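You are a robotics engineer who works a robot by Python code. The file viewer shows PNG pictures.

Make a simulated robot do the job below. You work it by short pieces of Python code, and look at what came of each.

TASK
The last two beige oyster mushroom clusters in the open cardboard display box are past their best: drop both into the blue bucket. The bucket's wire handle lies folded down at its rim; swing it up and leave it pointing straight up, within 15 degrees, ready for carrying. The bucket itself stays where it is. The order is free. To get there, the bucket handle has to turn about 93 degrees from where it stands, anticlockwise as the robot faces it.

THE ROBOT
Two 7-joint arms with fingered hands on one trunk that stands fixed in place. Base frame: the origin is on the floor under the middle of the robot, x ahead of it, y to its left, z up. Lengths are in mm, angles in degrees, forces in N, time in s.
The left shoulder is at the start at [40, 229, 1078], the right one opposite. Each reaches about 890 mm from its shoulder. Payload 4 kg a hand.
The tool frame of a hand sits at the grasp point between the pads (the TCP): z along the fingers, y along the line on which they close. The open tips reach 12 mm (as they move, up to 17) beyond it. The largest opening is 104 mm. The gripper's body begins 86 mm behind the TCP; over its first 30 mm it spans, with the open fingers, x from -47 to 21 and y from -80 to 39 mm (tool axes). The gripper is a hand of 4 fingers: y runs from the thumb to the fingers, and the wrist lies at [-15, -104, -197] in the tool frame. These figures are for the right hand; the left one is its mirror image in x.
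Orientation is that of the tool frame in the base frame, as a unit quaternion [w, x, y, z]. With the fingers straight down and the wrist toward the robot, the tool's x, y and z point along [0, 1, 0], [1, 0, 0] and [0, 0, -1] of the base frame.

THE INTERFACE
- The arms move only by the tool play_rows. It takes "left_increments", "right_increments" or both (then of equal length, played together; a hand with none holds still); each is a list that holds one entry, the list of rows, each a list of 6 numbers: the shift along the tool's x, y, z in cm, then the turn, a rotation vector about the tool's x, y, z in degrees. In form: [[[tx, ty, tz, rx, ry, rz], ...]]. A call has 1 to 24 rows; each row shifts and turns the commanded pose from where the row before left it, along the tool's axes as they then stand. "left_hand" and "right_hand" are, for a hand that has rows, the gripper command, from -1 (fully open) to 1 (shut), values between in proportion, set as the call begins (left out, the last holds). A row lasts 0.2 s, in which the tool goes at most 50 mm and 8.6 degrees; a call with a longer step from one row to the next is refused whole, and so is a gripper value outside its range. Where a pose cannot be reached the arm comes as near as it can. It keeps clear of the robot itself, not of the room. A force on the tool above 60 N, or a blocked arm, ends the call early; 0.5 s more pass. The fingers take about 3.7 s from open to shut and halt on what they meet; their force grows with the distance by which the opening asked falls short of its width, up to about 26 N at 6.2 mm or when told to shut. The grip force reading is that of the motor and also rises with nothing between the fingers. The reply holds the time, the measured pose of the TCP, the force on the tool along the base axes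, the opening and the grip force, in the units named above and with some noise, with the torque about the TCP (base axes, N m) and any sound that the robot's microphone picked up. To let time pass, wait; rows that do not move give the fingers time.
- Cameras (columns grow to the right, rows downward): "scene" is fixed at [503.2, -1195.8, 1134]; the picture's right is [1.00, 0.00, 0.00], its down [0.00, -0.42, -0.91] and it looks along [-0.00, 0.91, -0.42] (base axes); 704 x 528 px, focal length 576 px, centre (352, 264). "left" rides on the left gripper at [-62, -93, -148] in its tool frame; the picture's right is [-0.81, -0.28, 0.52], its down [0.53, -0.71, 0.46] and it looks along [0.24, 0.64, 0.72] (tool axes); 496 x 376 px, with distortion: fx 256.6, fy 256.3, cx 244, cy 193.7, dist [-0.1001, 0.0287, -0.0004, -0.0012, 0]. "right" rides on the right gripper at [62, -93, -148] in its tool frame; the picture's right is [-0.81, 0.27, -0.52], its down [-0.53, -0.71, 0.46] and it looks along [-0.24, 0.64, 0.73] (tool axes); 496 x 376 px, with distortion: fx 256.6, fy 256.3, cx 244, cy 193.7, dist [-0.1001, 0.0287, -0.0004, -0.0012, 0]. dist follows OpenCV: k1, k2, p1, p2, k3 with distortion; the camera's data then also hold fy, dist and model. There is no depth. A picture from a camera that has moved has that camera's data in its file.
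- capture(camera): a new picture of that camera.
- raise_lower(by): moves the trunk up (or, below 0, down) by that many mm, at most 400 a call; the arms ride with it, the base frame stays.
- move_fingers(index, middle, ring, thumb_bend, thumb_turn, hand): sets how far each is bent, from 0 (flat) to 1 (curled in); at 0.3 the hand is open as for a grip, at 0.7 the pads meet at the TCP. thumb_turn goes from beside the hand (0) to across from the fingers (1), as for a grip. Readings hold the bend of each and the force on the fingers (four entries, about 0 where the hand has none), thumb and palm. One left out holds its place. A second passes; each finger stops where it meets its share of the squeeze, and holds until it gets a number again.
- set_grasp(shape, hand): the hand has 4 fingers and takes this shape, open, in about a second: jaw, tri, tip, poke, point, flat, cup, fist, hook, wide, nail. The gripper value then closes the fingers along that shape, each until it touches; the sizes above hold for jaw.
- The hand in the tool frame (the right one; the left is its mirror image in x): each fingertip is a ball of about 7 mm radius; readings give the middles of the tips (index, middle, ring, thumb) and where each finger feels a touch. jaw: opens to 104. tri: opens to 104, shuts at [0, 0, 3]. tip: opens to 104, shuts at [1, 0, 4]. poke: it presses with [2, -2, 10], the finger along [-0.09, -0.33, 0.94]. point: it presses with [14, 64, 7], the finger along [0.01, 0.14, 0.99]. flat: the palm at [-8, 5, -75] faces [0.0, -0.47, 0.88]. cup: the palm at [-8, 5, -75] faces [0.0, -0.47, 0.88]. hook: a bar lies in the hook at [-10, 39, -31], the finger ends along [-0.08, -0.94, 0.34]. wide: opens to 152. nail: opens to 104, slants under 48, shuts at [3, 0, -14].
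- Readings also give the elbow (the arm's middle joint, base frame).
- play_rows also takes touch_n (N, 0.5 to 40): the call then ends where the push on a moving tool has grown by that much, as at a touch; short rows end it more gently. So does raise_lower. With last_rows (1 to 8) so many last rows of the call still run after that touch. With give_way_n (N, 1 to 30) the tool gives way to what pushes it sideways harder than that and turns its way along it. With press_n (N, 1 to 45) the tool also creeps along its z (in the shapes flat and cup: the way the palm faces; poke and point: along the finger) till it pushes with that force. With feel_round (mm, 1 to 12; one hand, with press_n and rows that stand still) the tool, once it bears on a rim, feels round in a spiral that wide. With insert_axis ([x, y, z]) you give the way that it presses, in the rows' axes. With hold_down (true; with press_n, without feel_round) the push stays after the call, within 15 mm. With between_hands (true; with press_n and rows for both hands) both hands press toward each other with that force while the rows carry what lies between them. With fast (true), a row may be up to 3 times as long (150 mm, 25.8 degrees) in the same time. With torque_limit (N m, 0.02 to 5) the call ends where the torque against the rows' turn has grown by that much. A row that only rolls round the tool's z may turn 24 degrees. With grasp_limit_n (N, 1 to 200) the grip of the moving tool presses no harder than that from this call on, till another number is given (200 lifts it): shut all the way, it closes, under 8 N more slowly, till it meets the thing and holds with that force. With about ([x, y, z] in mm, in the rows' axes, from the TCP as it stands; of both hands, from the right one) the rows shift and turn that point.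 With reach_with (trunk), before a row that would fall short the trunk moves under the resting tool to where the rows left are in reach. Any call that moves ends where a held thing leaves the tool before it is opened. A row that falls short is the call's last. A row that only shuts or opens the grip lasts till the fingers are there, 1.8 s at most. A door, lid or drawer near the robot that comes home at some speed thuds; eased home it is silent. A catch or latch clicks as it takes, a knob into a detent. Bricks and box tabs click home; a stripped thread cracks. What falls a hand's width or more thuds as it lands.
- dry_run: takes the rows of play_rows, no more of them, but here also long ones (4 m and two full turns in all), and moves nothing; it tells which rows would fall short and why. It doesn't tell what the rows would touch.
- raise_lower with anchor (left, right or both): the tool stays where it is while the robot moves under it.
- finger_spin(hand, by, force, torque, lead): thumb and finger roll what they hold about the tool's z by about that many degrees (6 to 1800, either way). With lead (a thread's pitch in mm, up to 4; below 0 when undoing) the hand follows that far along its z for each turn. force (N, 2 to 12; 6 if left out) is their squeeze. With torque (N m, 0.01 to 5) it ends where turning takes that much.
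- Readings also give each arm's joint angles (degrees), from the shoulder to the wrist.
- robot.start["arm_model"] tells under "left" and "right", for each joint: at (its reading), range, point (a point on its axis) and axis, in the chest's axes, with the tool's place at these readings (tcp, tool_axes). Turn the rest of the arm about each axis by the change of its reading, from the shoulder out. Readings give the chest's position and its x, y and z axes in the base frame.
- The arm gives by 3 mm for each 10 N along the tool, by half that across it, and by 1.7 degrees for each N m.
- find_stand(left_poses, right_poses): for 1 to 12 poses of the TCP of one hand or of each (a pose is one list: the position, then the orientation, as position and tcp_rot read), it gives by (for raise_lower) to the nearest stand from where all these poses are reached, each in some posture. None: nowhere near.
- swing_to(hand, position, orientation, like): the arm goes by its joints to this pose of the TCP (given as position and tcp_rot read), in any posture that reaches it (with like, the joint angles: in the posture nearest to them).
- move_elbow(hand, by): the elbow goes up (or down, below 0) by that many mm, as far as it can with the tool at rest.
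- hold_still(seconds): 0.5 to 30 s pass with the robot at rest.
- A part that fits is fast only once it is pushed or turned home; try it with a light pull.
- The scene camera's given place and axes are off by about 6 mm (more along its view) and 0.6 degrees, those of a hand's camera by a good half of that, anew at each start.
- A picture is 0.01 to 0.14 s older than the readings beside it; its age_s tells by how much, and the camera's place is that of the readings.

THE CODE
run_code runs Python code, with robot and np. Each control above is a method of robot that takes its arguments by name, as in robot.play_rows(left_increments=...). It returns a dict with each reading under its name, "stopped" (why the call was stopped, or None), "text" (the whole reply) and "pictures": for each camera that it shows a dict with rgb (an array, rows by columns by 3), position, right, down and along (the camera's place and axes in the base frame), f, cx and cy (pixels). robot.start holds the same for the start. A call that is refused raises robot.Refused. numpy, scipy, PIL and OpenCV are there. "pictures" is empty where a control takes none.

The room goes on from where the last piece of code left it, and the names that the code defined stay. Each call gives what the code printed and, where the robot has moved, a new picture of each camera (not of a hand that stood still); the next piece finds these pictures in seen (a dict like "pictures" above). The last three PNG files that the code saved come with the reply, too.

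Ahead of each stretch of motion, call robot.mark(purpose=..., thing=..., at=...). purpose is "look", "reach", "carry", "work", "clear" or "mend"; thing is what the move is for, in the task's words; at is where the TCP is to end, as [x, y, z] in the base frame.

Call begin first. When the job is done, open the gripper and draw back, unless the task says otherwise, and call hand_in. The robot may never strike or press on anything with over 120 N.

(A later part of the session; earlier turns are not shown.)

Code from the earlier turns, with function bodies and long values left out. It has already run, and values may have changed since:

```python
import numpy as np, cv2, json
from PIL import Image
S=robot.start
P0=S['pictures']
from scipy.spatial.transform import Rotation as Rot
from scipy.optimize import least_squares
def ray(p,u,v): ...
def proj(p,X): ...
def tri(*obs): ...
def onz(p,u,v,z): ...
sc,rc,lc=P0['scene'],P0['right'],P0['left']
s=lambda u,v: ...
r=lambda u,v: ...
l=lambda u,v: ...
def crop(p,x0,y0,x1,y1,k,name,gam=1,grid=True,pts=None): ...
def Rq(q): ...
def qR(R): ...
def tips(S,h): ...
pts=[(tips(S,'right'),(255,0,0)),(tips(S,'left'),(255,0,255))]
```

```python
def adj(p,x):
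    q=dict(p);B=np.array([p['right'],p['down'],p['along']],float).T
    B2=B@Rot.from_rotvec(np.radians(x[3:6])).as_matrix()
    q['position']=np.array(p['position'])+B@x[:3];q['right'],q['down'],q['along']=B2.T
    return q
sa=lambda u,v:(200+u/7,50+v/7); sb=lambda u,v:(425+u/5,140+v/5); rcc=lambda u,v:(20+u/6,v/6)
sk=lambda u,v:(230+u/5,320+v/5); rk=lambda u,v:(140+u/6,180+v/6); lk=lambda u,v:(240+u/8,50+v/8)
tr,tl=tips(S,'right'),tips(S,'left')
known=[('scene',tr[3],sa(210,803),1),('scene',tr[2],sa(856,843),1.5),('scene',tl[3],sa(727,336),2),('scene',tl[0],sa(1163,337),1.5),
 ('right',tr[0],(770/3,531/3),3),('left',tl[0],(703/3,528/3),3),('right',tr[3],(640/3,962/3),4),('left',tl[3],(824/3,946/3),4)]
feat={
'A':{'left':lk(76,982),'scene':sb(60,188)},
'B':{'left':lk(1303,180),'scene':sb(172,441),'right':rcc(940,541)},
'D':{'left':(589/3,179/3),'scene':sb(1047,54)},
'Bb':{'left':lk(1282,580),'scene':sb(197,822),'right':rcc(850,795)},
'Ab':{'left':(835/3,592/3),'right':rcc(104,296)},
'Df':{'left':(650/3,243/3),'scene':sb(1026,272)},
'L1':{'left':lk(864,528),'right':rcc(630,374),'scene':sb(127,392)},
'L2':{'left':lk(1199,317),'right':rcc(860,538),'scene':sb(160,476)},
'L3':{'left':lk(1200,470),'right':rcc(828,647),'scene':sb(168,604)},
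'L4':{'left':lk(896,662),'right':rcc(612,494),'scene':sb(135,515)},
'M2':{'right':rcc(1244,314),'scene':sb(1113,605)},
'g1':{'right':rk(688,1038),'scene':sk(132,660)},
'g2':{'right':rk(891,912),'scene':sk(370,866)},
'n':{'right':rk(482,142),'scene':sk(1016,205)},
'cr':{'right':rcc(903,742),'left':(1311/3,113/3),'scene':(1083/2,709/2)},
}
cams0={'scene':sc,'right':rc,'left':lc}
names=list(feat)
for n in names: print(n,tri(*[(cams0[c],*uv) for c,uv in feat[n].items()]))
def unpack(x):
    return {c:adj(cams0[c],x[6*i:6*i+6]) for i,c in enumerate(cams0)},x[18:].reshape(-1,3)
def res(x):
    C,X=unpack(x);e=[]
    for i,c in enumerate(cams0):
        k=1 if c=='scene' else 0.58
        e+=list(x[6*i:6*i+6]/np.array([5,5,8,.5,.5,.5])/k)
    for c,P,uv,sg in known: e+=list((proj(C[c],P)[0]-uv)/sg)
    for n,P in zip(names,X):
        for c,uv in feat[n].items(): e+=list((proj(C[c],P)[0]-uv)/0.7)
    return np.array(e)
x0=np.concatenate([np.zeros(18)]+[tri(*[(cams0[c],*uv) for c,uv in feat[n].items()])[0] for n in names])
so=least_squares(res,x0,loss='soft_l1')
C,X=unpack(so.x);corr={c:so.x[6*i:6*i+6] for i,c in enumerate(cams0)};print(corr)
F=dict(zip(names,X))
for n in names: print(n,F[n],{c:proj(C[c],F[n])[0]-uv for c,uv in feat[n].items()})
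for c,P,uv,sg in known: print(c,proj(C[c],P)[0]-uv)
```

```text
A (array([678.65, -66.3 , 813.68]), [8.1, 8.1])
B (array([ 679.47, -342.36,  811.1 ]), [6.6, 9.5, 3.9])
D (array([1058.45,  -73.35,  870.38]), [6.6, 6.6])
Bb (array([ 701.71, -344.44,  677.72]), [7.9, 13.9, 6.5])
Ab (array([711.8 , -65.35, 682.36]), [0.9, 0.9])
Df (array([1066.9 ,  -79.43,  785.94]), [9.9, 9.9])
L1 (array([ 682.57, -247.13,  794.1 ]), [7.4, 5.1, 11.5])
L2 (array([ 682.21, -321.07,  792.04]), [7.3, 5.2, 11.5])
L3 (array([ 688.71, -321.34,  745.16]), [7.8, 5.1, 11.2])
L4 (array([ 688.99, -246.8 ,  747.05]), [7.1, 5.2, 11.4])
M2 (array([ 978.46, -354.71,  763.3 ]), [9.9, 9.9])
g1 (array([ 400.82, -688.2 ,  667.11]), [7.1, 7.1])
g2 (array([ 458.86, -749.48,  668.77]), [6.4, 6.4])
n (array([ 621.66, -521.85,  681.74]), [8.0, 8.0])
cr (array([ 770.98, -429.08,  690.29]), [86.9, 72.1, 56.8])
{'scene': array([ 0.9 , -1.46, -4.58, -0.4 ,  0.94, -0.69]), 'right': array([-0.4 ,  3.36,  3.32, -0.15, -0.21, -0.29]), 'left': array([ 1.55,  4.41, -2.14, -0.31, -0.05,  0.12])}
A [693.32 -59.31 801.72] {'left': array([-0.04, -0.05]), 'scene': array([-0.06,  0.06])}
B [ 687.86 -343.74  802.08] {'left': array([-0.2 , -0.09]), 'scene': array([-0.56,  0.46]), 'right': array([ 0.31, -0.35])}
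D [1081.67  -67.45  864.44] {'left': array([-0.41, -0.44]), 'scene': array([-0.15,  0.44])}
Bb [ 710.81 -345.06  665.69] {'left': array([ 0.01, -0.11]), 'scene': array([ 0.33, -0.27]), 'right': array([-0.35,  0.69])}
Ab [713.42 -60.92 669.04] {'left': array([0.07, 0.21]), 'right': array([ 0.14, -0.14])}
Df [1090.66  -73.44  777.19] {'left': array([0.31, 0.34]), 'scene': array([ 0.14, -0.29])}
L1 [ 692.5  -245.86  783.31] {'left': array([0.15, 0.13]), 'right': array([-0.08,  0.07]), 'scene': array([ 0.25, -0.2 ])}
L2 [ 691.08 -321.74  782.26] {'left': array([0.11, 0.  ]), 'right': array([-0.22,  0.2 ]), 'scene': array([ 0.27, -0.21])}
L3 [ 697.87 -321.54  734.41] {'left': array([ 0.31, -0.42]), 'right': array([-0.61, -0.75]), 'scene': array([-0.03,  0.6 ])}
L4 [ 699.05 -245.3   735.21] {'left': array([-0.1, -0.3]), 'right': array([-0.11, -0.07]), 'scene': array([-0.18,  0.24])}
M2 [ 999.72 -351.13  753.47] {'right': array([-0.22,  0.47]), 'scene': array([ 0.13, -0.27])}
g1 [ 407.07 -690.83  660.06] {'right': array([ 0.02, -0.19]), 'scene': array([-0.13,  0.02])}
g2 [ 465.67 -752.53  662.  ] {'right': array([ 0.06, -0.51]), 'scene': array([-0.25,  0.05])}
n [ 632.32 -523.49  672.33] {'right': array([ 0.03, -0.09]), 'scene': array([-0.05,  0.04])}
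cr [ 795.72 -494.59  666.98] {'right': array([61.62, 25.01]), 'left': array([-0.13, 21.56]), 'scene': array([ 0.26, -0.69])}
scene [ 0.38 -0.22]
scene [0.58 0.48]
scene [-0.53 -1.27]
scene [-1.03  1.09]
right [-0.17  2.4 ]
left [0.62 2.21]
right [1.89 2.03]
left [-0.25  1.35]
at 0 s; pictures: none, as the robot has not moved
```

```python
del feat['cr']['left']
x0=np.concatenate([np.zeros(18)]+[tri(*[(cams0[c],*uv) for c,uv in feat[n].items()])[0] for n in names])
so=least_squares(res,x0,loss='soft_l1')
C,X=unpack(so.x);corr={c:so.x[6*i:6*i+6] for i,c in enumerate(cams0)};print(corr)
F=dict(zip(names,X))
for n in names: print(n,F[n],{c:proj(C[c],F[n])[0]-uv for c,uv in feat[n].items()})
for c,P,uv,sg in known: print(c,proj(C[c],P)[0]-uv)
SC,RC,LC=C['scene'],C['right'],C['left']
# rim top centreline
rim_s=[sk(*p) for p in [(143,440),(160,545),(240,657),(400,748),(560,790),(720,799),(900,780),(1080,707),(1200,590),(1245,470),(640,89),(440,129),(280,205),(180,315)]]
rim_r=[rk(*p) for p in [(222,500),(240,650),(300,790),(480,943),(640,997),(780,978),(920,852),(982,660),(260,305)]]
th=np.radians(np.arange(0,360,0.25))
def circ(x): return np.stack([x[0]+x[3]*np.cos(th),x[1]+x[3]*np.sin(th),x[2]+0*th],1)
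def rr(x):
    e=[]
    for cam,pp in((SC,rim_s),(RC,rim_r)):
        uv=proj(cam,circ(x))
        e+=[np.linalg.norm(uv-p,axis=1).min() for p in pp]
    return e
b=least_squares(rr,[520,-620,680,135],diff_step=1e-3);print('rim',b.x,np.array(rr(b.x)));rim=b.x
for z in (640,645,650,655,660,665):
    p1=onz(SC,*sk(1163,738),z);p2=onz(RC,*rk(208,685),z);print(z,p1,p2,(p1+p2)/2,np.linalg.norm(p1-p2))
print('top1',tri((LC,*lk(240,585)),(SC,*sb(254,214))))
print('top2',tri((LC,*lk(772,212)),(RC,*rcc(848,258))))
```

```text
{'scene': array([ 1.45,  0.17, -3.15, -0.27,  0.88, -0.63]), 'right': array([-0.15,  3.76,  4.29, -0.11, -0.27, -0.19]), 'left': array([ 1.12,  5.35, -2.27, -0.13,  0.13,  0.05])}
A [692.29 -60.63 802.77] {'left': array([-0.09, -0.11]), 'scene': array([-0.12,  0.11])}
B [ 687.03 -344.67  802.96] {'left': array([-0.2 ,  0.05]), 'scene': array([-0.54,  0.32]), 'right': array([ 0.54, -0.32])}
D [1079.58  -69.34  865.24] {'left': array([-0.33, -0.35]), 'scene': array([-0.12,  0.35])}
Bb [ 709.59 -346.11  667.19] {'left': array([-0.04,  0.08]), 'scene': array([ 0.34, -0.41]), 'right': array([-0.09,  0.89])}
Ab [711.86 -62.99 671.48] {'left': array([0.05, 0.13]), 'right': array([ 0.09, -0.09])}
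Df [1088.13  -75.7   778.4 ] {'left': array([0.39, 0.44]), 'scene': array([ 0.17, -0.37])}
L1 [ 691.65 -246.84  784.26] {'left': array([0.16, 0.17]), 'right': array([-0.06,  0.09]), 'scene': array([ 0.28, -0.26])}
L2 [ 690.19 -322.65  783.21] {'left': array([0.09, 0.15]), 'right': array([-0.07,  0.24]), 'scene': array([ 0.28, -0.33])}
L3 [ 696.85 -322.54  735.59] {'left': array([ 0.29, -0.28]), 'right': array([-0.42, -0.64]), 'scene': array([-0.02,  0.47])}
L4 [ 698.06 -246.35  736.43] {'left': array([-0.12, -0.23]), 'right': array([-0.06,  0.  ]), 'scene': array([-0.16,  0.15])}
M2 [ 997.94 -351.8   753.92] {'right': array([-0.27,  0.62]), 'scene': array([ 0.15, -0.33])}
g1 [ 407.01 -689.93  660.08] {'right': array([ 0.  , -0.01]), 'scene': array([-0.01,  0.  ])}
g2 [ 465.47 -751.53  661.82] {'right': array([ 0.05, -0.37]), 'scene': array([-0.2 ,  0.04])}
n [ 631.7  -523.2   672.75] {'right': array([-0.,  0.]), 'scene': array([ 0., -0.])}
cr [ 863.76 -325.49  553.42] {'right': array([ 0.07, -0.17]), 'scene': array([-0.08,  0.09])}
scene [ 0.27 -0.15]
scene [0.59 0.38]
scene [-0.45 -0.81]
scene [-0.91  1.45]
right [-0.19  2.01]
left [0.34 1.93]
right [1.72 2.43]
left [-0.43  0.67]
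rim [ 536.07 -618.17  681.99  135.5 ] [1.17 0.82 2.13 0.94 0.27 1.01 0.59 0.7  0.96 0.77 1.42 0.39 0.74 1.78 0.08 0.43 0.79 1.89 0.55 0.98 0.88 1.06 0.97]
640 [ 645.56 -691.4   640.  ] [ 443.44 -523.17  640.  ] [ 544.5  -607.28  640.  ] 262.9726018117579
645 [ 644.14 -696.52  645.  ] [ 442.13 -522.08  645.  ] [ 543.13 -609.3   645.  ] 266.9067166913476
650 [ 642.72 -701.64  650.  ] [ 440.81 -520.99  650.  ] [ 541.77 -611.31  650.  ] 270.9263695352543
655 [ 641.29 -706.77  655.  ] [ 439.5  -519.89  655.  ] [ 540.4  -613.33  655.  ] 275.0278098437302
660 [ 639.87 -711.89  660.  ] [ 438.19 -518.8   660.  ] [ 539.03 -615.34  660.  ] 279.20743336919384
665 [ 638.45 -717.01  665.  ] [ 436.88 -517.71  665.  ] [ 537.66 -617.36  665.  ] 283.4617817150569
top1 (array([ 754.99, -135.13,  815.1 ]), [0.6, 0.6])
top2 (array([ 754.16, -271.26,  815.47]), [0.2, 0.2])
at 0 s; pictures: none, as the robot has not moved
```

```python
from scipy.spatial.transform import Slerp
from scipy.interpolate import CubicSpline, PchipInterpolator
R0=np.array([[0,1,0],[1,0,0],[0,0,-1.]]).T
def ori(yaw,pitch=0,roll=0):
    # yaw about base z; pitch>0 tips the fingers forward (along tool y); roll about tool y
    return Rot.from_euler('z',yaw,degrees=True).as_matrix()@R0@Rot.from_euler('x',-pitch,degrees=True).as_matrix()@Rot.from_euler('y',roll,degrees=True).as_matrix()
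last=dict(S)
def pose(h='right'): return np.array(last[h+'_position'],float),Rq(last[h+'_tcp_rot'])
def rows_of(start,poses):
    p,R=start;out=[]
    for q,Q in poses:
        out.append([float(a) for a in list(R.T@(np.array(q)-p)/10)+list(np.degrees(Rot.from_matrix(R.T@Q).as_rotvec()))]);p,R=np.array(q),Q
    return out
def path(start,wps,step=40,rstep=7,ease=True,n=None):
    P=np.array([start[0]]+[w[0] for w in wps],float);Rs=Rot.from_matrix([start[1]]+[w[1] for w in wps])
    d=[max(np.linalg.norm(P[i+1]-P[i])/step,np.degrees((Rs[i].inv()*Rs[i+1]).magnitude())/rstep,1e-3) for i in range(len(P)-1)]
    t=np.concatenate([[0],np.cumsum(d)]);f=PchipInterpolator(t,P);g=Slerp(t,Rs)
    if n is None: n=int(np.ceil(t[-1]+(1.6 if ease else 0)))
    w=np.ones(n)
    if ease and n>=4: w[0]=w[-1]=0.4;w[1]=w[-2]=0.8
    u=np.minimum(np.cumsum(w)/w.sum()*t[-1],t[-1])
    return [(f(a),g(a).as_matrix()) for a in u]
def upd(r,show=True):
    last.update({k:v for k,v in r.items() if k!='pictures'})
    if show: print('\n'.join(x for x in r['text'].split('\n') if not x.startswith('left_')))
    return r
def dry(start,poses,h='right'):
    print(robot.dry_run(**{h+'_increments':[rows_of(start,poses)]})['text'])
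print(ori(40,10))
for yaw in (30,45):
    dry(pose(),[((600,-380,930),ori(yaw/2)),((755,-272,880),ori(yaw)),((757,-272,750),ori(yaw)),((755,-272,900),ori(yaw)),((537,-618,780),ori(0)),((755,-135,900),ori(yaw)),((757,-135,750),ori(yaw))])
```

```text
[[-0.64  0.75  0.13]
 [ 0.77  0.63  0.11]
 [ 0.    0.17 -0.98]]
every row is in reach
right fingertips at the last pose, as now bent (base frame): [[803.0, -101.0, 749.0], [812.0, -116.0, 748.0], [820.0, -130.0, 752.0], [704.0, -165.0, 750.0]]
right hand would fall short: row 3, 4 (row 3: the arm is stretched; short by 76.0 mm and 0.0 degrees; another posture of the arm reaches the last pose; with reach_with the robot looks for a place from which the rows are in reach)
right fingertips at the last pose, as now bent (base frame): [[792.0, -90.0, 749.0], [805.0, -102.0, 748.0], [817.0, -114.0, 752.0], [713.0, -177.0, 750.0]]
at 0 s; pictures: scene
```

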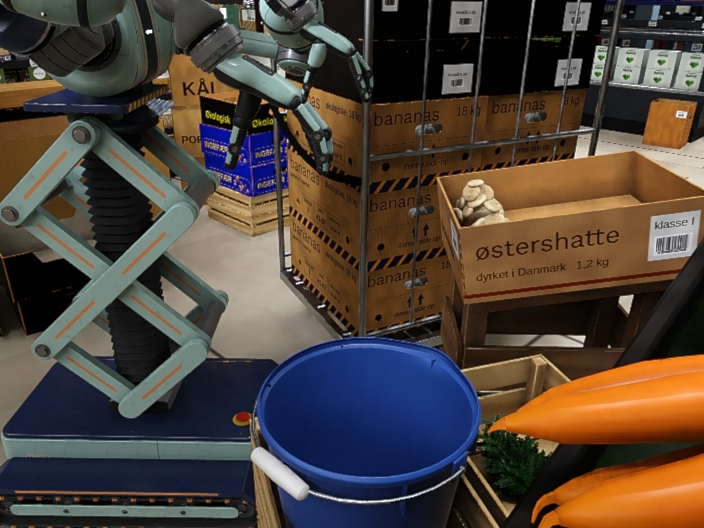

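```python
ey=F['A']-F['B'];W=np.linalg.norm(ey);ey/=W
ex=F['D']-F['A'];Lx=np.linalg.norm(ex);ex-=ey*(ex@ey);ex/=np.linalg.norm(ex);ez=np.cross(ex,ey)
BX=np.stack([ex,ey,ez],1);BO=F['B']
tob=lambda P:(np.array(P)-BO)@BX; fromb=lambda p:BO+np.array(p)@BX.T
print(W,Lx,BX)
for n in ('A','D','Df','Bb','Ab'): print(n,tob(F[n]))
t1=tri((LC,*lk(240,585)),(SC,*sb(254,214)))[0];t2=tri((LC,*lk(772,212)),(RC,*rcc(848,258)))[0]
print(tob(t1),tob(t2))
print('c1 right cap',tob(tri((LC,*lk(455,675)),(RC,*rcc(565,190)))[0]),tri((LC,*lk(455,675)),(RC,*rcc(565,190))))
print('c1 right cap',tob(tri((LC,*lk(460,585)),(RC,*rcc(565,190)),(SC,*sb(337,330)))[0]),tri((LC,*lk(460,585)),(RC,*rcc(565,190)),(SC,*sb(337,330))))
print('c1 front cap',tob(tri((LC,*lk(350,745)),(RC,*rcc(368,100)))[0]),tri((LC,*lk(350,745)),(RC,*rcc(368,100))))
a=np.radians(np.arange(0,360,5))
def ring(c,r,h): return fromb(np.stack([c[0]+r*np.cos(a),c[1]+r*np.sin(a),h+0*a],1))
pts=[]
for c in ((65,205),(65,75)):
    pts+=[(ring(c,50,-50),(255,0,0)),(ring(c,35,-15),(0,255,0)),(ring(c,30,-85),(0,0,255))]
crop(LC,240,50,410,190,7,'a.png',0.8,pts=pts)
crop(SC,425,150,550,270,8,'b.png',0.9,pts=pts)
crop(RC,40,0,200,110,7,'c.png',0.8,pts=pts)
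```

```text
284.0938321525689 392.382720922076 [[ 0.99  0.02 -0.16]
 [-0.02  1.    0.  ]
 [ 0.16 -0.    0.99]]
A [ -0.   284.09   0.  ]
D [392.38 282.51   0.  ]
Df [387.12 276.37 -87.11]
Bb [   0.68   -0.93 -137.64]
Ab [  -1.54  282.18 -132.74]
[ 65.2  210.76   1.92] [66.92 74.63  1.93]
c1 right cap [ 70.15 177.45 -60.39] (array([ 769.17, -168.75,  754.39]), [10.7, 10.7])
c1 right cap [ 76.45 169.95 -43.43] (array([ 772.55, -176.3 ,  772.14]), [8.4, 6.2, 14.4])
c1 front cap [ 34.42 209.46 -27.97] (array([ 729.33, -135.97,  780.69]), [1.2, 1.2])
at 0 s; pictures: a.png, b.png, c.png
```

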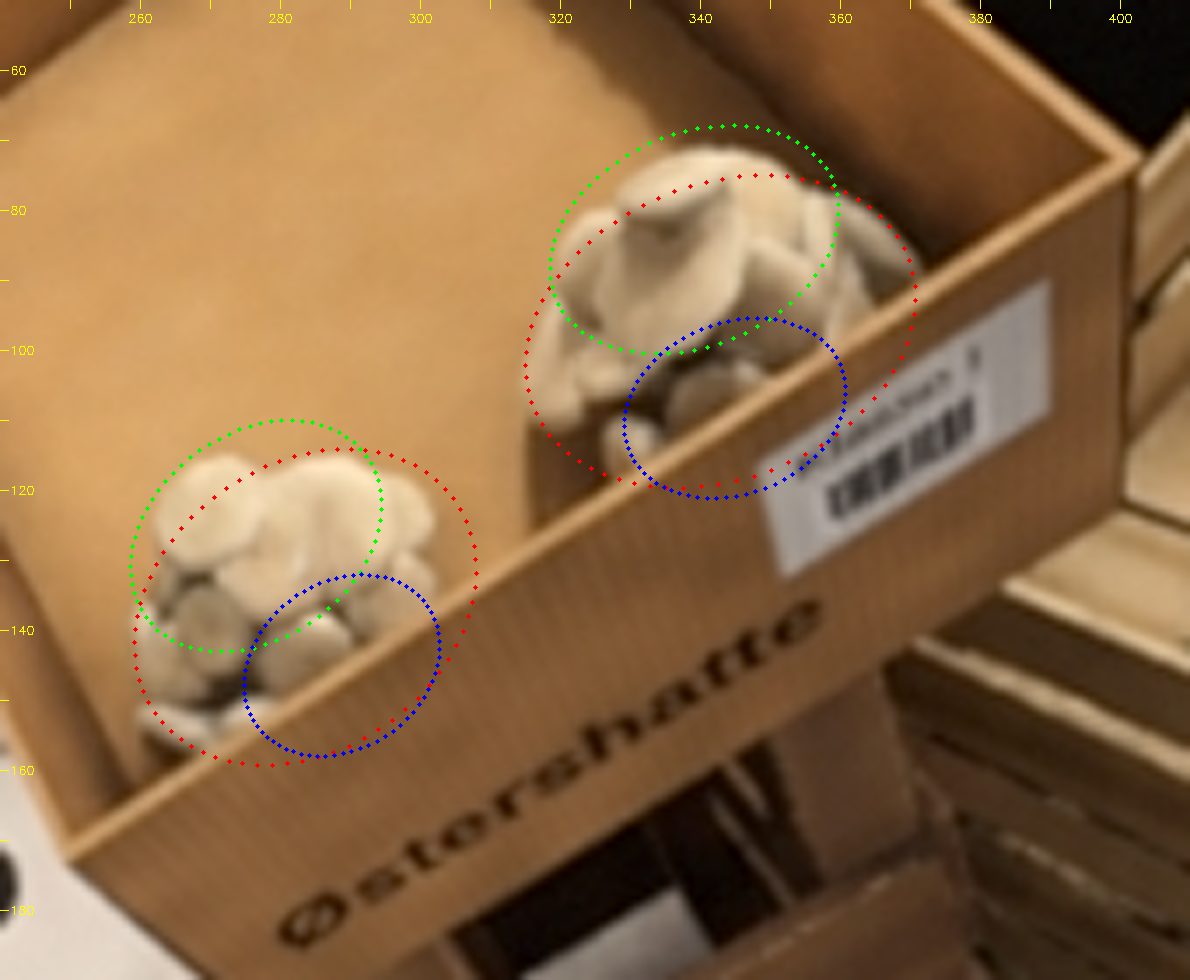

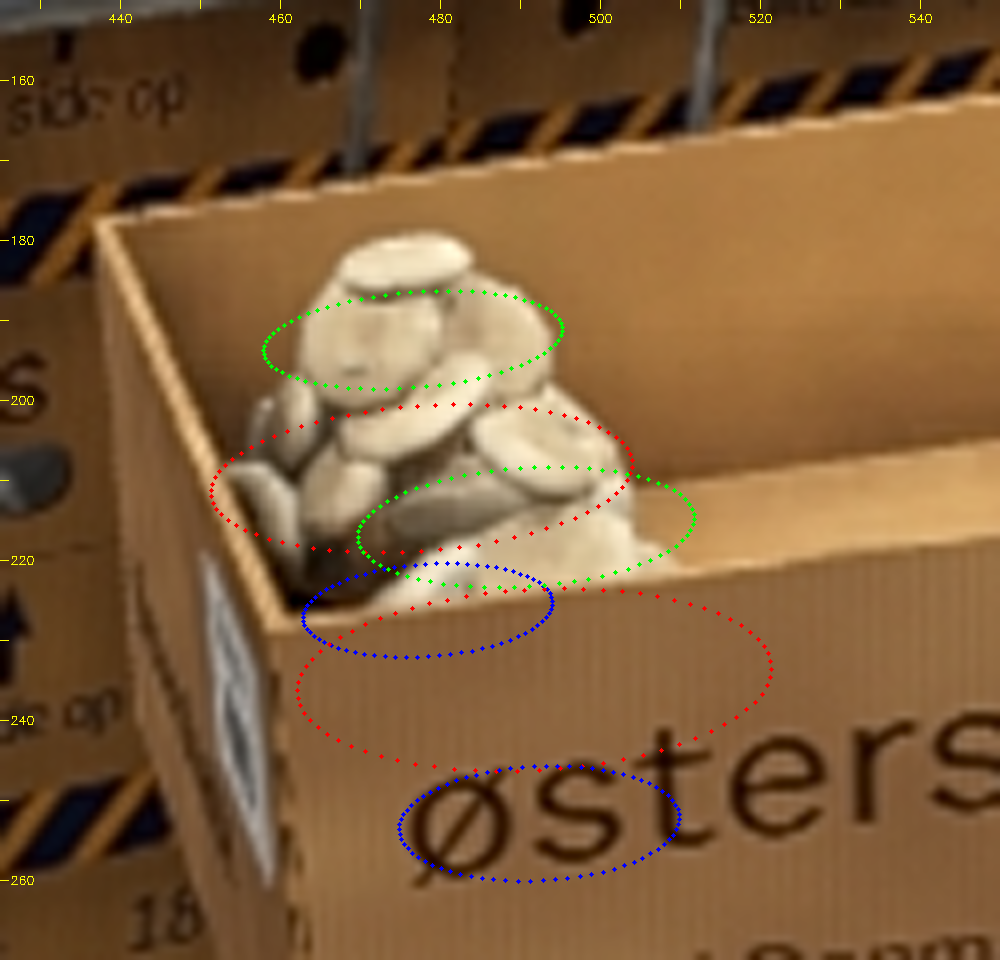

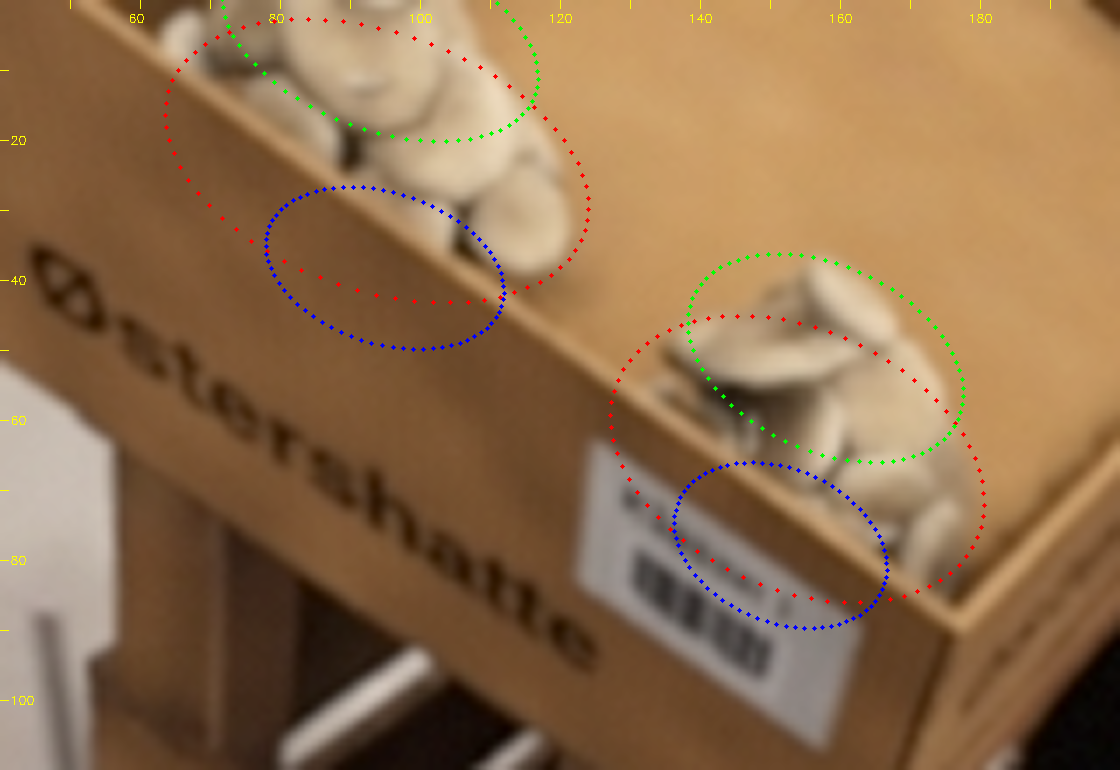

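```python
def orib(yaw,pitch=0,roll=0): return BX@ori(yaw,pitch,roll)
for yaw in (35,45):
    Q=orib(yaw)
    pp=path(pose(),[(fromb((68,75,75)),Q)])
    dry(pose(),pp+[(fromb((68,75,0)),Q),(fromb((68,75,-72)),Q),(fromb((68,75,70)),Q),((650,-450,870),ori(20)),((537,-618,760),ori(0)),((650,-400,880),ori(20)),(fromb((62,208,70)),Q),(fromb((62,208,-72)),Q)])
print(len(pp),fromb((68,75,75)))
print('panel',[onz(RC,u/3,v/3,z) for u,v in((1195,370),(1460,287)) for z in (700,800,900)])
print('edge',[onz(RC,u/3,v/3,z) for u,v in((800,1075),(1280,1090)) for z in (0,100)])
```

```text
every row is in reach
right fingertips at the last pose, as now bent (base frame): [[807.0, -101.0, 748.0], [817.0, -115.0, 748.0], [826.0, -129.0, 754.0], [714.0, -171.0, 734.0]]
every row is in reach
right fingertips at the last pose, as now bent (base frame): [[800.0, -94.0, 746.0], [812.0, -106.0, 747.0], [823.0, -118.0, 753.0], [720.0, -179.0, 735.0]]
12 [ 743.61 -270.65  887.78]
panel [array([ 1745.82, -1262.15,   700.  ]), array([ 1378.47, -1045.65,   800.  ]), array([1011.12, -829.15,  900.  ]), array([ 39126.74, -27675.06,    700.  ]), array([ 29085.  , -20622.76,    800.  ]), array([ 19043.27, -13570.45,    900.  ])]
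edge [array([  530.83, -1166.62,     0.  ]), array([  512.01, -1098.41,   100.  ]), array([  886.15, -2491.05,     0.  ]), array([  834.62, -2300.93,   100.  ])]
at 0 s; pictures: scene
```

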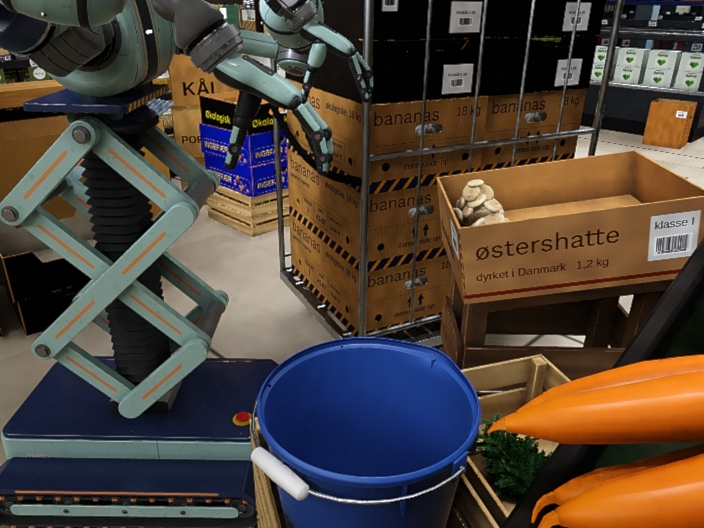

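```python
Q=orib(40);tgt=fromb((68,75,70))
robot.mark(purpose='reach',thing='oyster mushroom cluster (right one)',at=[float(v) for v in tgt])
upd(robot.set_grasp(shape='wide',hand='right'))
pp=path(pose(),[(tgt,Q)])
upd(robot.play_rows(right_increments=[rows_of(pose(),pp)],right_hand=-0.62));print(tgt)
```

```text
clock: 0.9
right_position: [418.7, -485.8, 941.8]
right_tcp_rot: [-0.003, 0.71, 0.705, 0.001]
right_contact_force: [-0.4, 0.1, -0.4]
right_wrist_torque: [-0.02, -0.01, -0.01]
right_gripper_width: 148.3
right_grip_force: 0.2
right_shape: wide
right_bend: [0.14, 0.18, 0.16, 0.0, 1.0]
right_finger forces: [0.1, 0.0, 0.0, 0.0, 0.1, 0.0]
right_fingertips: [[6.9, 81.7, -12.9], [-10.7, 79.9, -11.4], [-28.6, 79.3, -13.2], [-1.8, -83.0, -14.1]]
right_joint angles: [31.5, 115.9, -36.7, 120.6, 95.1, -40.9, 21.3]
right_elbow: [-9.8, -546.0, 1203.8]
trunk travel left (down, up): [-283.0, 224.0]
chest position: [13.4, 1.1, 1076.9]
chest axes: [[0.9999, 0.0004, -0.0134], [-0.0004, 1.0, 0.0], [0.0134, 0.0, 0.9999]]
clock: 4.6
right_position: [741.8, -270.9, 884.0]
right_tcp_rot: [0.076, 0.429, 0.899, 0.034]
right_contact_force: [-0.4, -0.9, -0.2]
right_wrist_torque: [0.04, 0.0, -0.01]
right_gripper_width: 124.5
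right_grip_force: 0.1
right_shape: wide
right_bend: [0.26, 0.25, 0.24, 0.0, 1.0]
right_finger forces: [0.1, 0.0, 0.1, 0.1, 0.1, 0.1]
right_fingertips: [[5.9, 67.5, -3.5], [-11.8, 68.6, -2.0], [-28.2, 69.3, -4.8], [-0.2, -69.3, -4.0]]
right_joint angles: [65.2, 30.2, -34.1, 62.2, 62.8, -70.2, -28.5]
right_elbow: [331.6, -389.1, 970.7]
right joints allow a turn about the tool's z of: [130.0, -30.0]
trunk travel left (down, up): [-283.0, 224.0]
chest position: [13.8, 1.0, 1076.7]
chest axes: [[0.9999, 0.0, -0.0137], [0.0, 1.0, 0.0001], [0.0137, -0.0001, 0.9999]]
[ 744.4  -270.67  882.85]
at 5 s; pictures: scene, right
```

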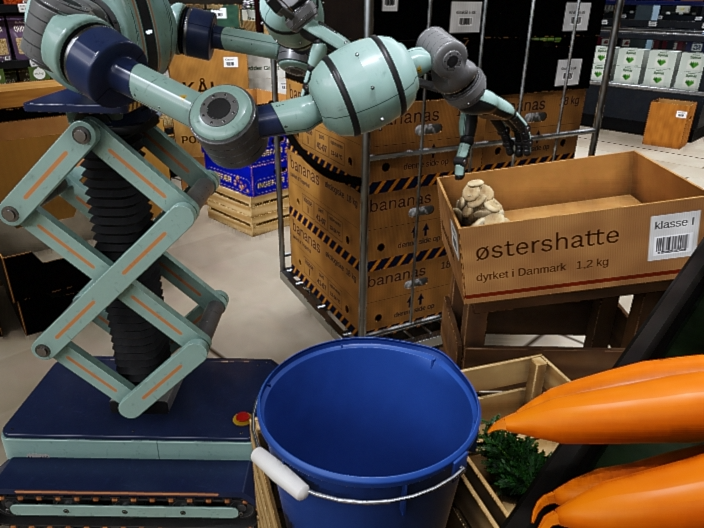

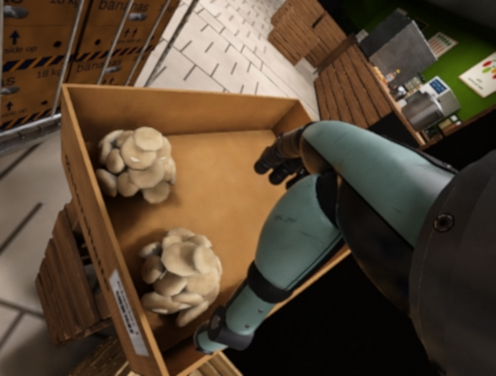

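```python
P1=dict(seen);S1=dict(last)
R1=adj(P1['right'],corr['right']);SC1=adj(P1['scene'],corr['scene'])
def seg(p,q,n=30): return np.linspace(np.array(p,float),np.array(q,float),n)
boxl=np.concatenate([seg(fromb(p),fromb(q)) for p,q in (((0,0,0),(0,284,0)),((0,0,0),(392,0,0)),((0,284,0),(392,284,0)),((4,280,-87),(388,280,-87)),((4,4,-87),(388,4,-87)))])
T=tips(last,'right');Q=pose()[1]
pts=[(boxl,(0,255,255))]+[(seg(t,t+Q[:,2]*140,15),(255,0,255)) for t in T]
for c in ((62,208),(68,75)):
    pts+=[(ring(c,50,-50),(255,0,0))]
crop(R1,50,70,320,376,4,'a.png',0.8,pts=pts)
crop(R1,90,200,260,376,7,'b.png',0.8)
crop(SC1,400,20,570,240,6,'c.png',0.7,pts=[(T,(255,0,0))])
```

```text
at 5 s; pictures: a.png, b.png, c.png
```

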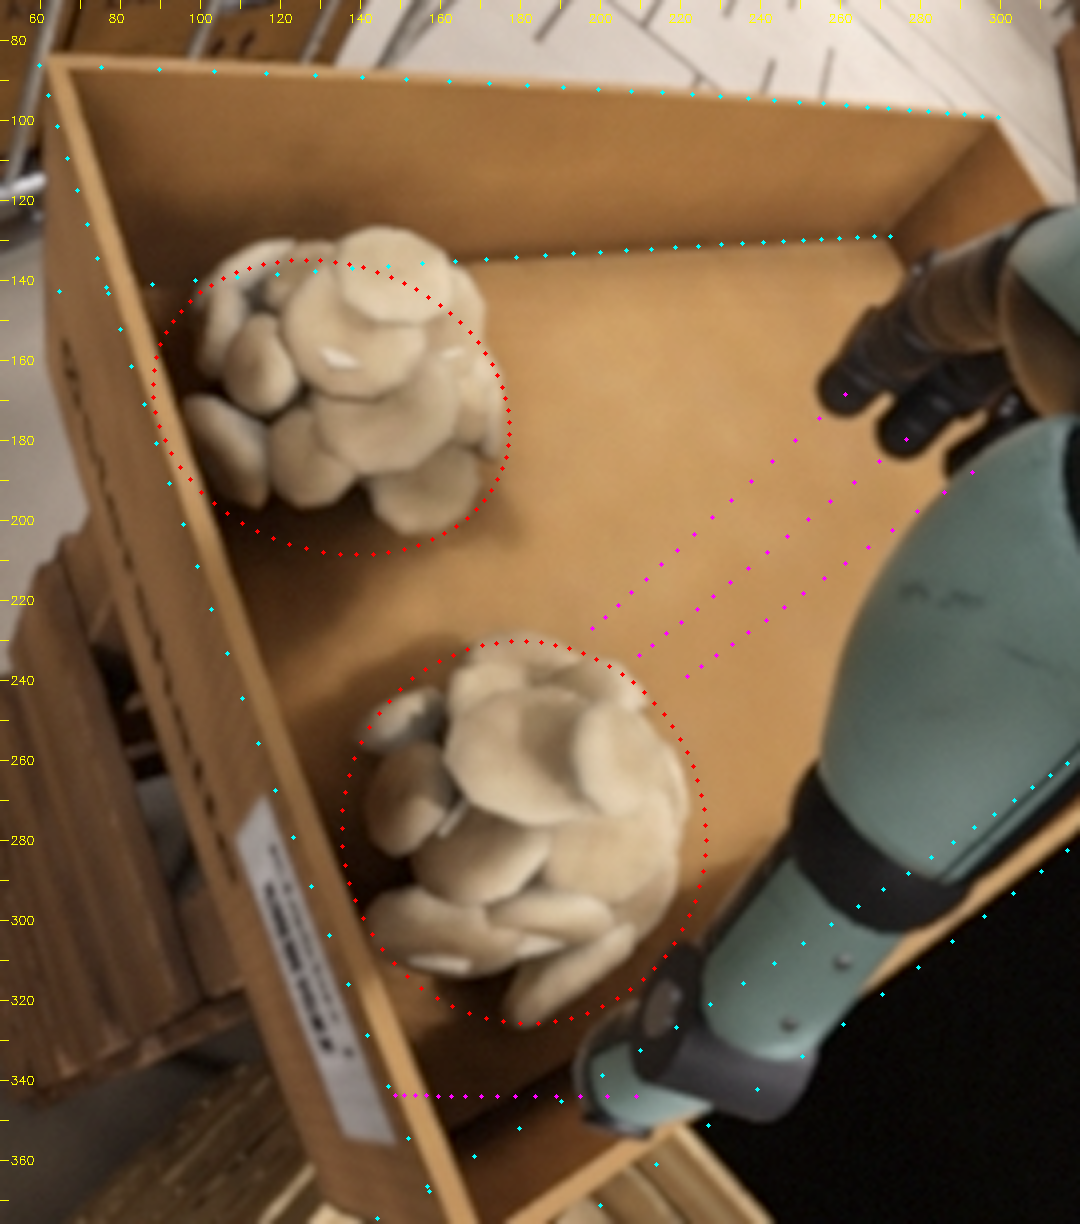

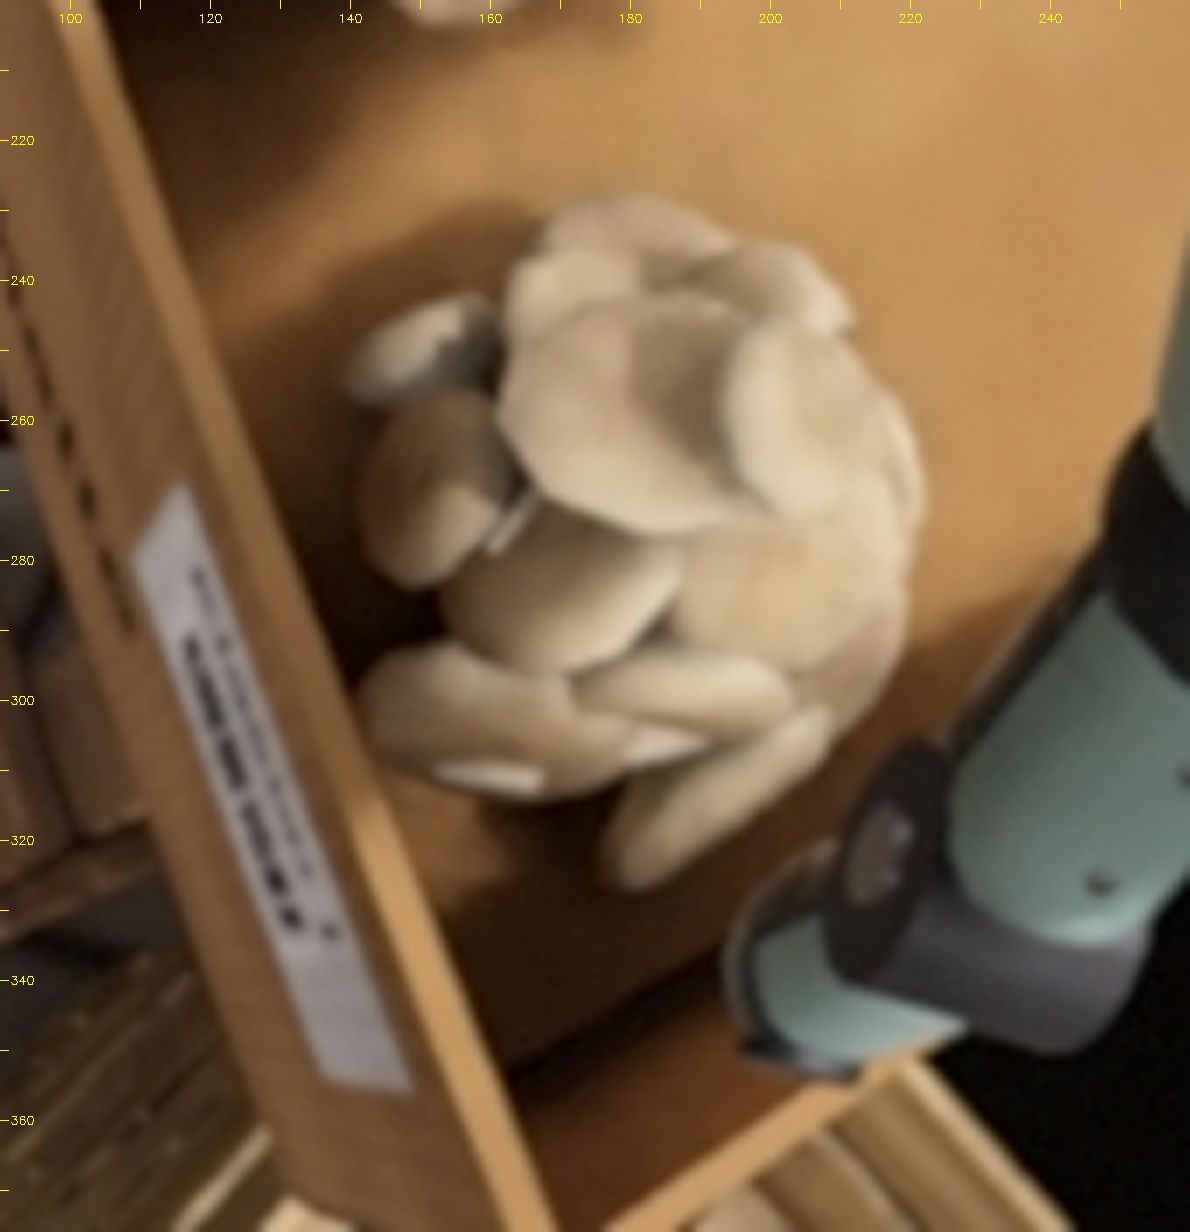

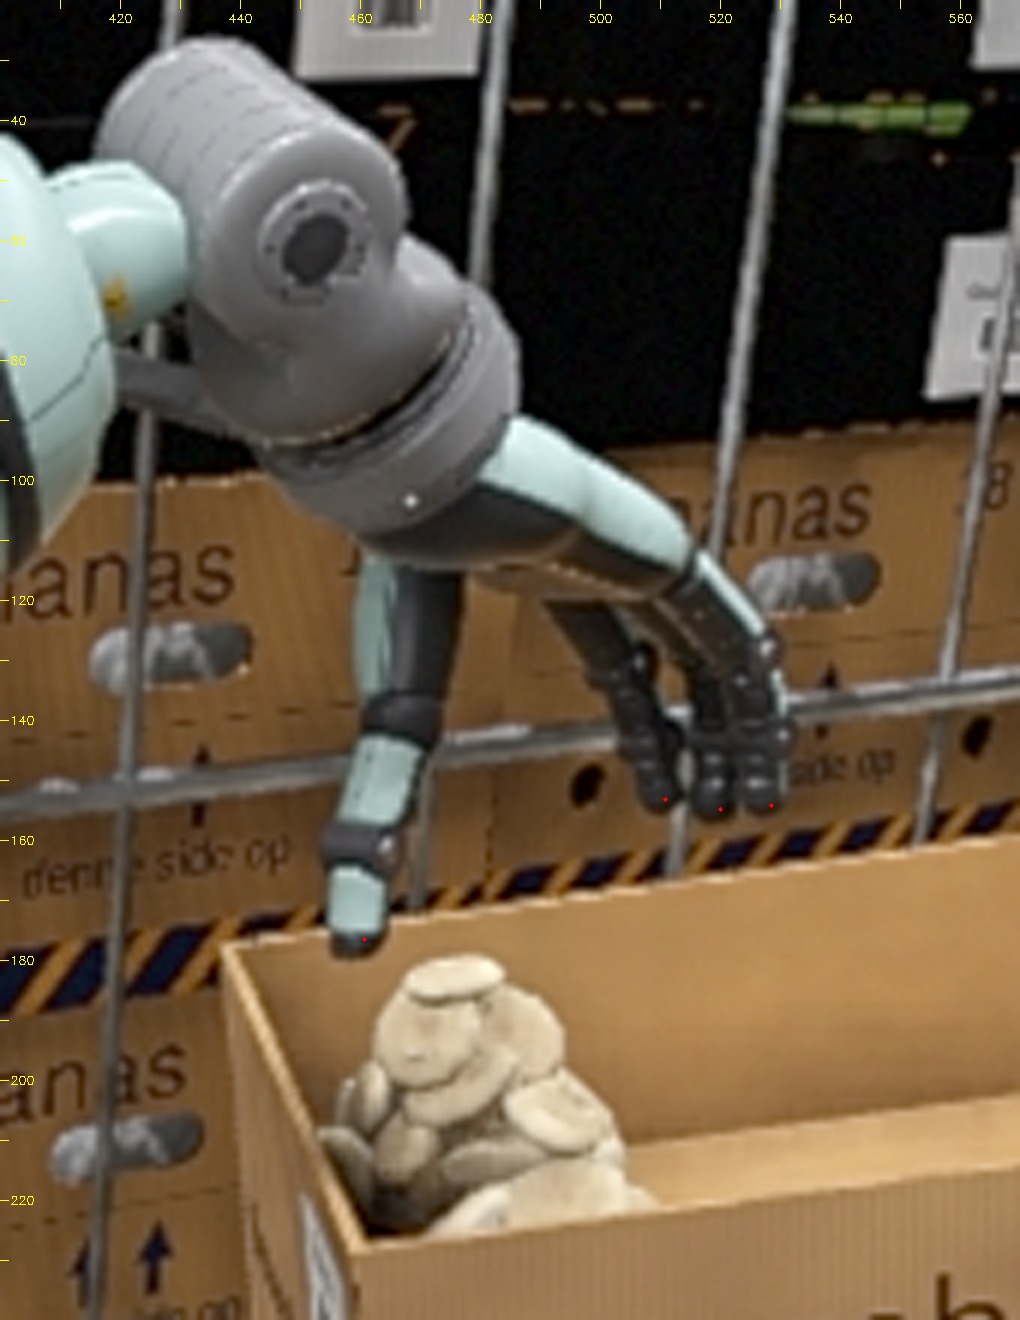

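```python
views={'scene':('scene',sc),'right':('right',rc),'left':('left',lc),'r1':('right',P1['right'])}
ra=lambda u,v:(50+u/4,70+v/4); rb=lambda u,v:(90+u/7,200+v/7); s1=lambda u,v:(400+u/6,20+v/6)
feat['A']['r1']=ra(47,54);feat['D']['r1']=ra(999,118);feat['Df']['r1']=ra(889,238)
feat['L1']['r1']=rb(186,478);feat['L2']['r1']=rb(415,1097);feat['L3']['r1']=rb(321,1081);feat['L4']['r1']=rb(131,554)
known=[k for k in known if not(k[0]!='scene' and k[3]==4)]
known+=[('scene',T[3],s1(357,934),1),('scene',T[0],s1(660,794),0.8),('scene',T[1],s1(713,802),0.8),('scene',T[2],s1(763,796),0.8),('r1',T[0],ra(844,391),1.5),('r1',T[1],ra(903,434),1.5)]
def bundle():
    global corr,F,V
    names=list(feat);ct=['scene','right','left']
    def un(x):
        c={k:x[6*i:6*i+6] for i,k in enumerate(ct)}
        return c,{n:adj(p,c[k]) for n,(k,p) in views.items()},x[18:].reshape(-1,3)
    def rs(x):
        c,Vv,X=un(x);e=[]
        for k in ct: e+=list(c[k]/np.array([5,5,8,.5,.5,.5])/(1 if k=='scene' else .58))
        for n,P,uv,sg in known: e+=list((proj(Vv[n],P)[0]-uv)/sg)
        for n,P in zip(names,X):
            for k,uv in feat[n].items(): e+=list((proj(Vv[k],P)[0]-uv)/0.7)
        return np.array(e)
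    x0=np.concatenate([corr[k] for k in ct]+[tri(*[(views[c][1],*uv) for c,uv in feat[n].items()])[0] for n in names])
    so=least_squares(rs,x0,loss='soft_l1');corr,V,X=un(so.x);F=dict(zip(names,X));print(corr)
    for n in names: print(n,F[n],{c:proj(V[c],F[n])[0]-uv for c,uv in feat[n].items()})
    print([(c,proj(V[c],P)[0]-uv) for c,P,uv,sg in known])
bundle()
ey=F['A']-F['B'];W=np.linalg.norm(ey);ey/=W
ex=F['D']-F['A'];Lx=np.linalg.norm(ex);ex-=ey*(ex@ey);ex/=np.linalg.norm(ex);ez=np.cross(ex,ey)
BX=np.stack([ex,ey,ez],1);BO=F['B'];print(W,Lx,BX,tob(F['Df']))
R1,SC,RC,LC=V['r1'],V['scene'],V['right'],V['left']
def onh(p,u,v,h):
    o,d=ray(p,u,v);o=tob(o);d=d@BX;return o+d*(h-o[2])/d[2]
print('tcp',tob(pose()[0]),'tips',tob(T))
print('wall inner',onh(R1,*rb(500,1090),0),'outer',onh(R1,*rb(460,1100),0),'side',onh(R1,*rb(700,1165),0))
def ortho(p,h,name=None,x0=-10,x1=160,y0=-10,y1=290,k=4,gam=.7):
    ys=np.arange(y1,y0,-1/k);xs=np.arange(x1,x0,-1/k);Y,Xx=np.meshgrid(ys,xs)
    uv=proj(p,fromb(np.stack([Xx.ravel(),Y.ravel(),h+0*Y.ravel()],1))).reshape(*Y.shape,2).astype(np.float32)-0.5
    im=cv2.remap(((p['rgb']/255.)**gam*255).astype(np.uint8),uv[...,0],uv[...,1],cv2.INTER_CUBIC)
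    for x in range(0,x1,20):
        cv2.putText(im,str(x),(2,int((x1-x)*k)+4),0,0.4,(255,255,0),1)
        for y in range(0,y1,20): cv2.circle(im,(int((y1-y)*k),int((x1-x)*k)),2,(0,0,255),-1)
    for y in range(0,y1,20): cv2.putText(im,str(y),(int((y1-y)*k)-10,12),0,0.4,(255,255,0),1)
    if name: Image.fromarray(im).save(name)
    return im
ortho(R1,-50,'a.png')
for n,o in {'top2':[(LC,*lk(772,212)),(RC,*rcc(848,258)),(R1,*rb(795,415))],'near small':[(LC,*lk(722,495)),(R1,*rb(420,340))],'rightcap':[(LC,*lk(1000,268)),(R1,*rb(715,795)),(RC,*rcc(918,465))],'left':[(LC,*lk(630,420)),(R1,*rb(630,225))],'top1':[(LC,*lk(240,585)),(SC,*sb(254,214)),(R1,*ra(393,275))],'c1near':[(LC,*lk(285,812)),(R1,*ra(228,440)),(SC,*sb(168,360))]}.items():
    X,e=tri(*o);print(n,tob(X),e)
```

```text
{'scene': array([ 2.28,  1.68, -8.45, -0.28,  0.83, -0.43]), 'right': array([ 0.26,  5.01,  2.78, -0.11, -0.42, -0.24]), 'left': array([-0.02,  5.76, -2.22, -0.38, -0.01,  0.07])}
A [693.75 -56.01 800.84] {'left': array([-0.66, -0.01]), 'scene': array([-0.42, -0.37]), 'r1': array([0.03, 0.46])}
B [ 688.91 -342.96  800.  ] {'left': array([-0.14,  0.01]), 'scene': array([-0.51,  0.44]), 'right': array([ 0.41, -0.47])}
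D [1085.65  -64.79  861.84] {'left': array([-0.25, -0.45]), 'scene': array([-0.03,  0.13]), 'r1': array([-0.24,  0.06])}
Bb [ 711.4  -344.1   662.96] {'left': array([0.07, 0.08]), 'scene': array([ 0.45, -0.39]), 'right': array([-0.22,  0.68])}
Ab [712.69 -58.76 668.09] {'left': array([0.08, 0.25]), 'right': array([ 0.16, -0.16])}
Df [1094.43  -70.    773.32] {'left': array([0.35, 0.7 ]), 'scene': array([ 0.13, -0.36]), 'r1': array([0.13, 0.04])}
L1 [ 693.44 -244.37  781.24] {'left': array([0.14, 0.18]), 'right': array([0.05, 0.05]), 'scene': array([ 0.24, -0.2 ]), 'r1': array([-0.04, -0.02])}
L2 [ 692.06 -320.74  780.07] {'left': array([0.13, 0.13]), 'right': array([-0.14,  0.11]), 'scene': array([ 0.31, -0.23]), 'r1': array([-0.  ,  0.03])}
L3 [ 698.71 -320.14  732.  ] {'left': array([ 0.15, -0.16]), 'right': array([-0.66, -0.92]), 'scene': array([0.02, 0.46]), 'r1': array([0.06, 0.15])}
L4 [ 700.05 -243.79  732.88] {'left': array([-0.16, -0.28]), 'right': array([ 0.11, -0.1 ]), 'scene': array([-0.04,  0.24]), 'r1': array([-0.18, -0.01])}
M2 [1002.43 -350.07  749.62] {'right': array([-0.32,  0.86]), 'scene': array([ 0.18, -0.4 ])}
g1 [ 405.72 -691.53  657.64] {'right': array([ 0.01, -0.07]), 'scene': array([-0.05,  0.01])}
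g2 [ 464.63 -753.53  659.08] {'right': array([ 0.05, -0.37]), 'scene': array([-0.19,  0.04])}
n [ 632.29 -523.49  669.38] {'right': array([ 0.03, -0.08]), 'scene': array([-0.05,  0.03])}
cr [ 866.44 -323.34  547.68] {'right': array([ 0.04, -0.1 ]), 'scene': array([-0.05,  0.05])}
[('scene', array([ 0.6, -0.3])), ('scene', array([ 0.24, -0.16])), ('scene', array([-0.78, -0.73])), ('scene', array([-1.53,  1.29])), ('right', array([-0.06,  0.68])), ('left', array([2.29, 0.31])), ('scene', array([0.28, 0.05])), ('scene', array([-0.24,  0.  ])), ('scene', array([-0.01,  0.3 ])), ('scene', array([0.07, 0.47])), ('r1', array([ 0.37, -0.38])), ('r1', array([0.97, 0.21]))]
286.99302821874994 396.71759245987215 [[ 0.99  0.02 -0.15]
 [-0.02  1.   -0.  ]
 [ 0.15  0.    0.99]] [391.87 279.68 -88.81]
tcp [63.94 73.19 74.85] tips [[111.83 121.09  78.74]
 [124.06 108.23  77.45]
 [135.1   96.13  80.43]
 [ 10.92  28.53  78.38]]
wall inner [ 3.8  21.42  0.  ] outer [-0.27 22.69  0.  ] side [20.09  3.17  0.  ]
top2 [67.69 75.25  1.86] [0.4, 0.2, 0.1]
near small [ 40.7  110.62 -39.1 ] [1.8, 1.8]
rightcap [ 55.45  32.74 -41.27] [0.8, 1.2, 2.0]
left [ 77.51 116.24 -41.41] [0.0, 0.0]
top1 [ 65.47 212.45   1.35] [0.3, 1.2, 1.0]
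c1near [ 34.81 220.72 -57.75] [17.0, 16.6, 3.9]
at 5 s; pictures: a.png
```

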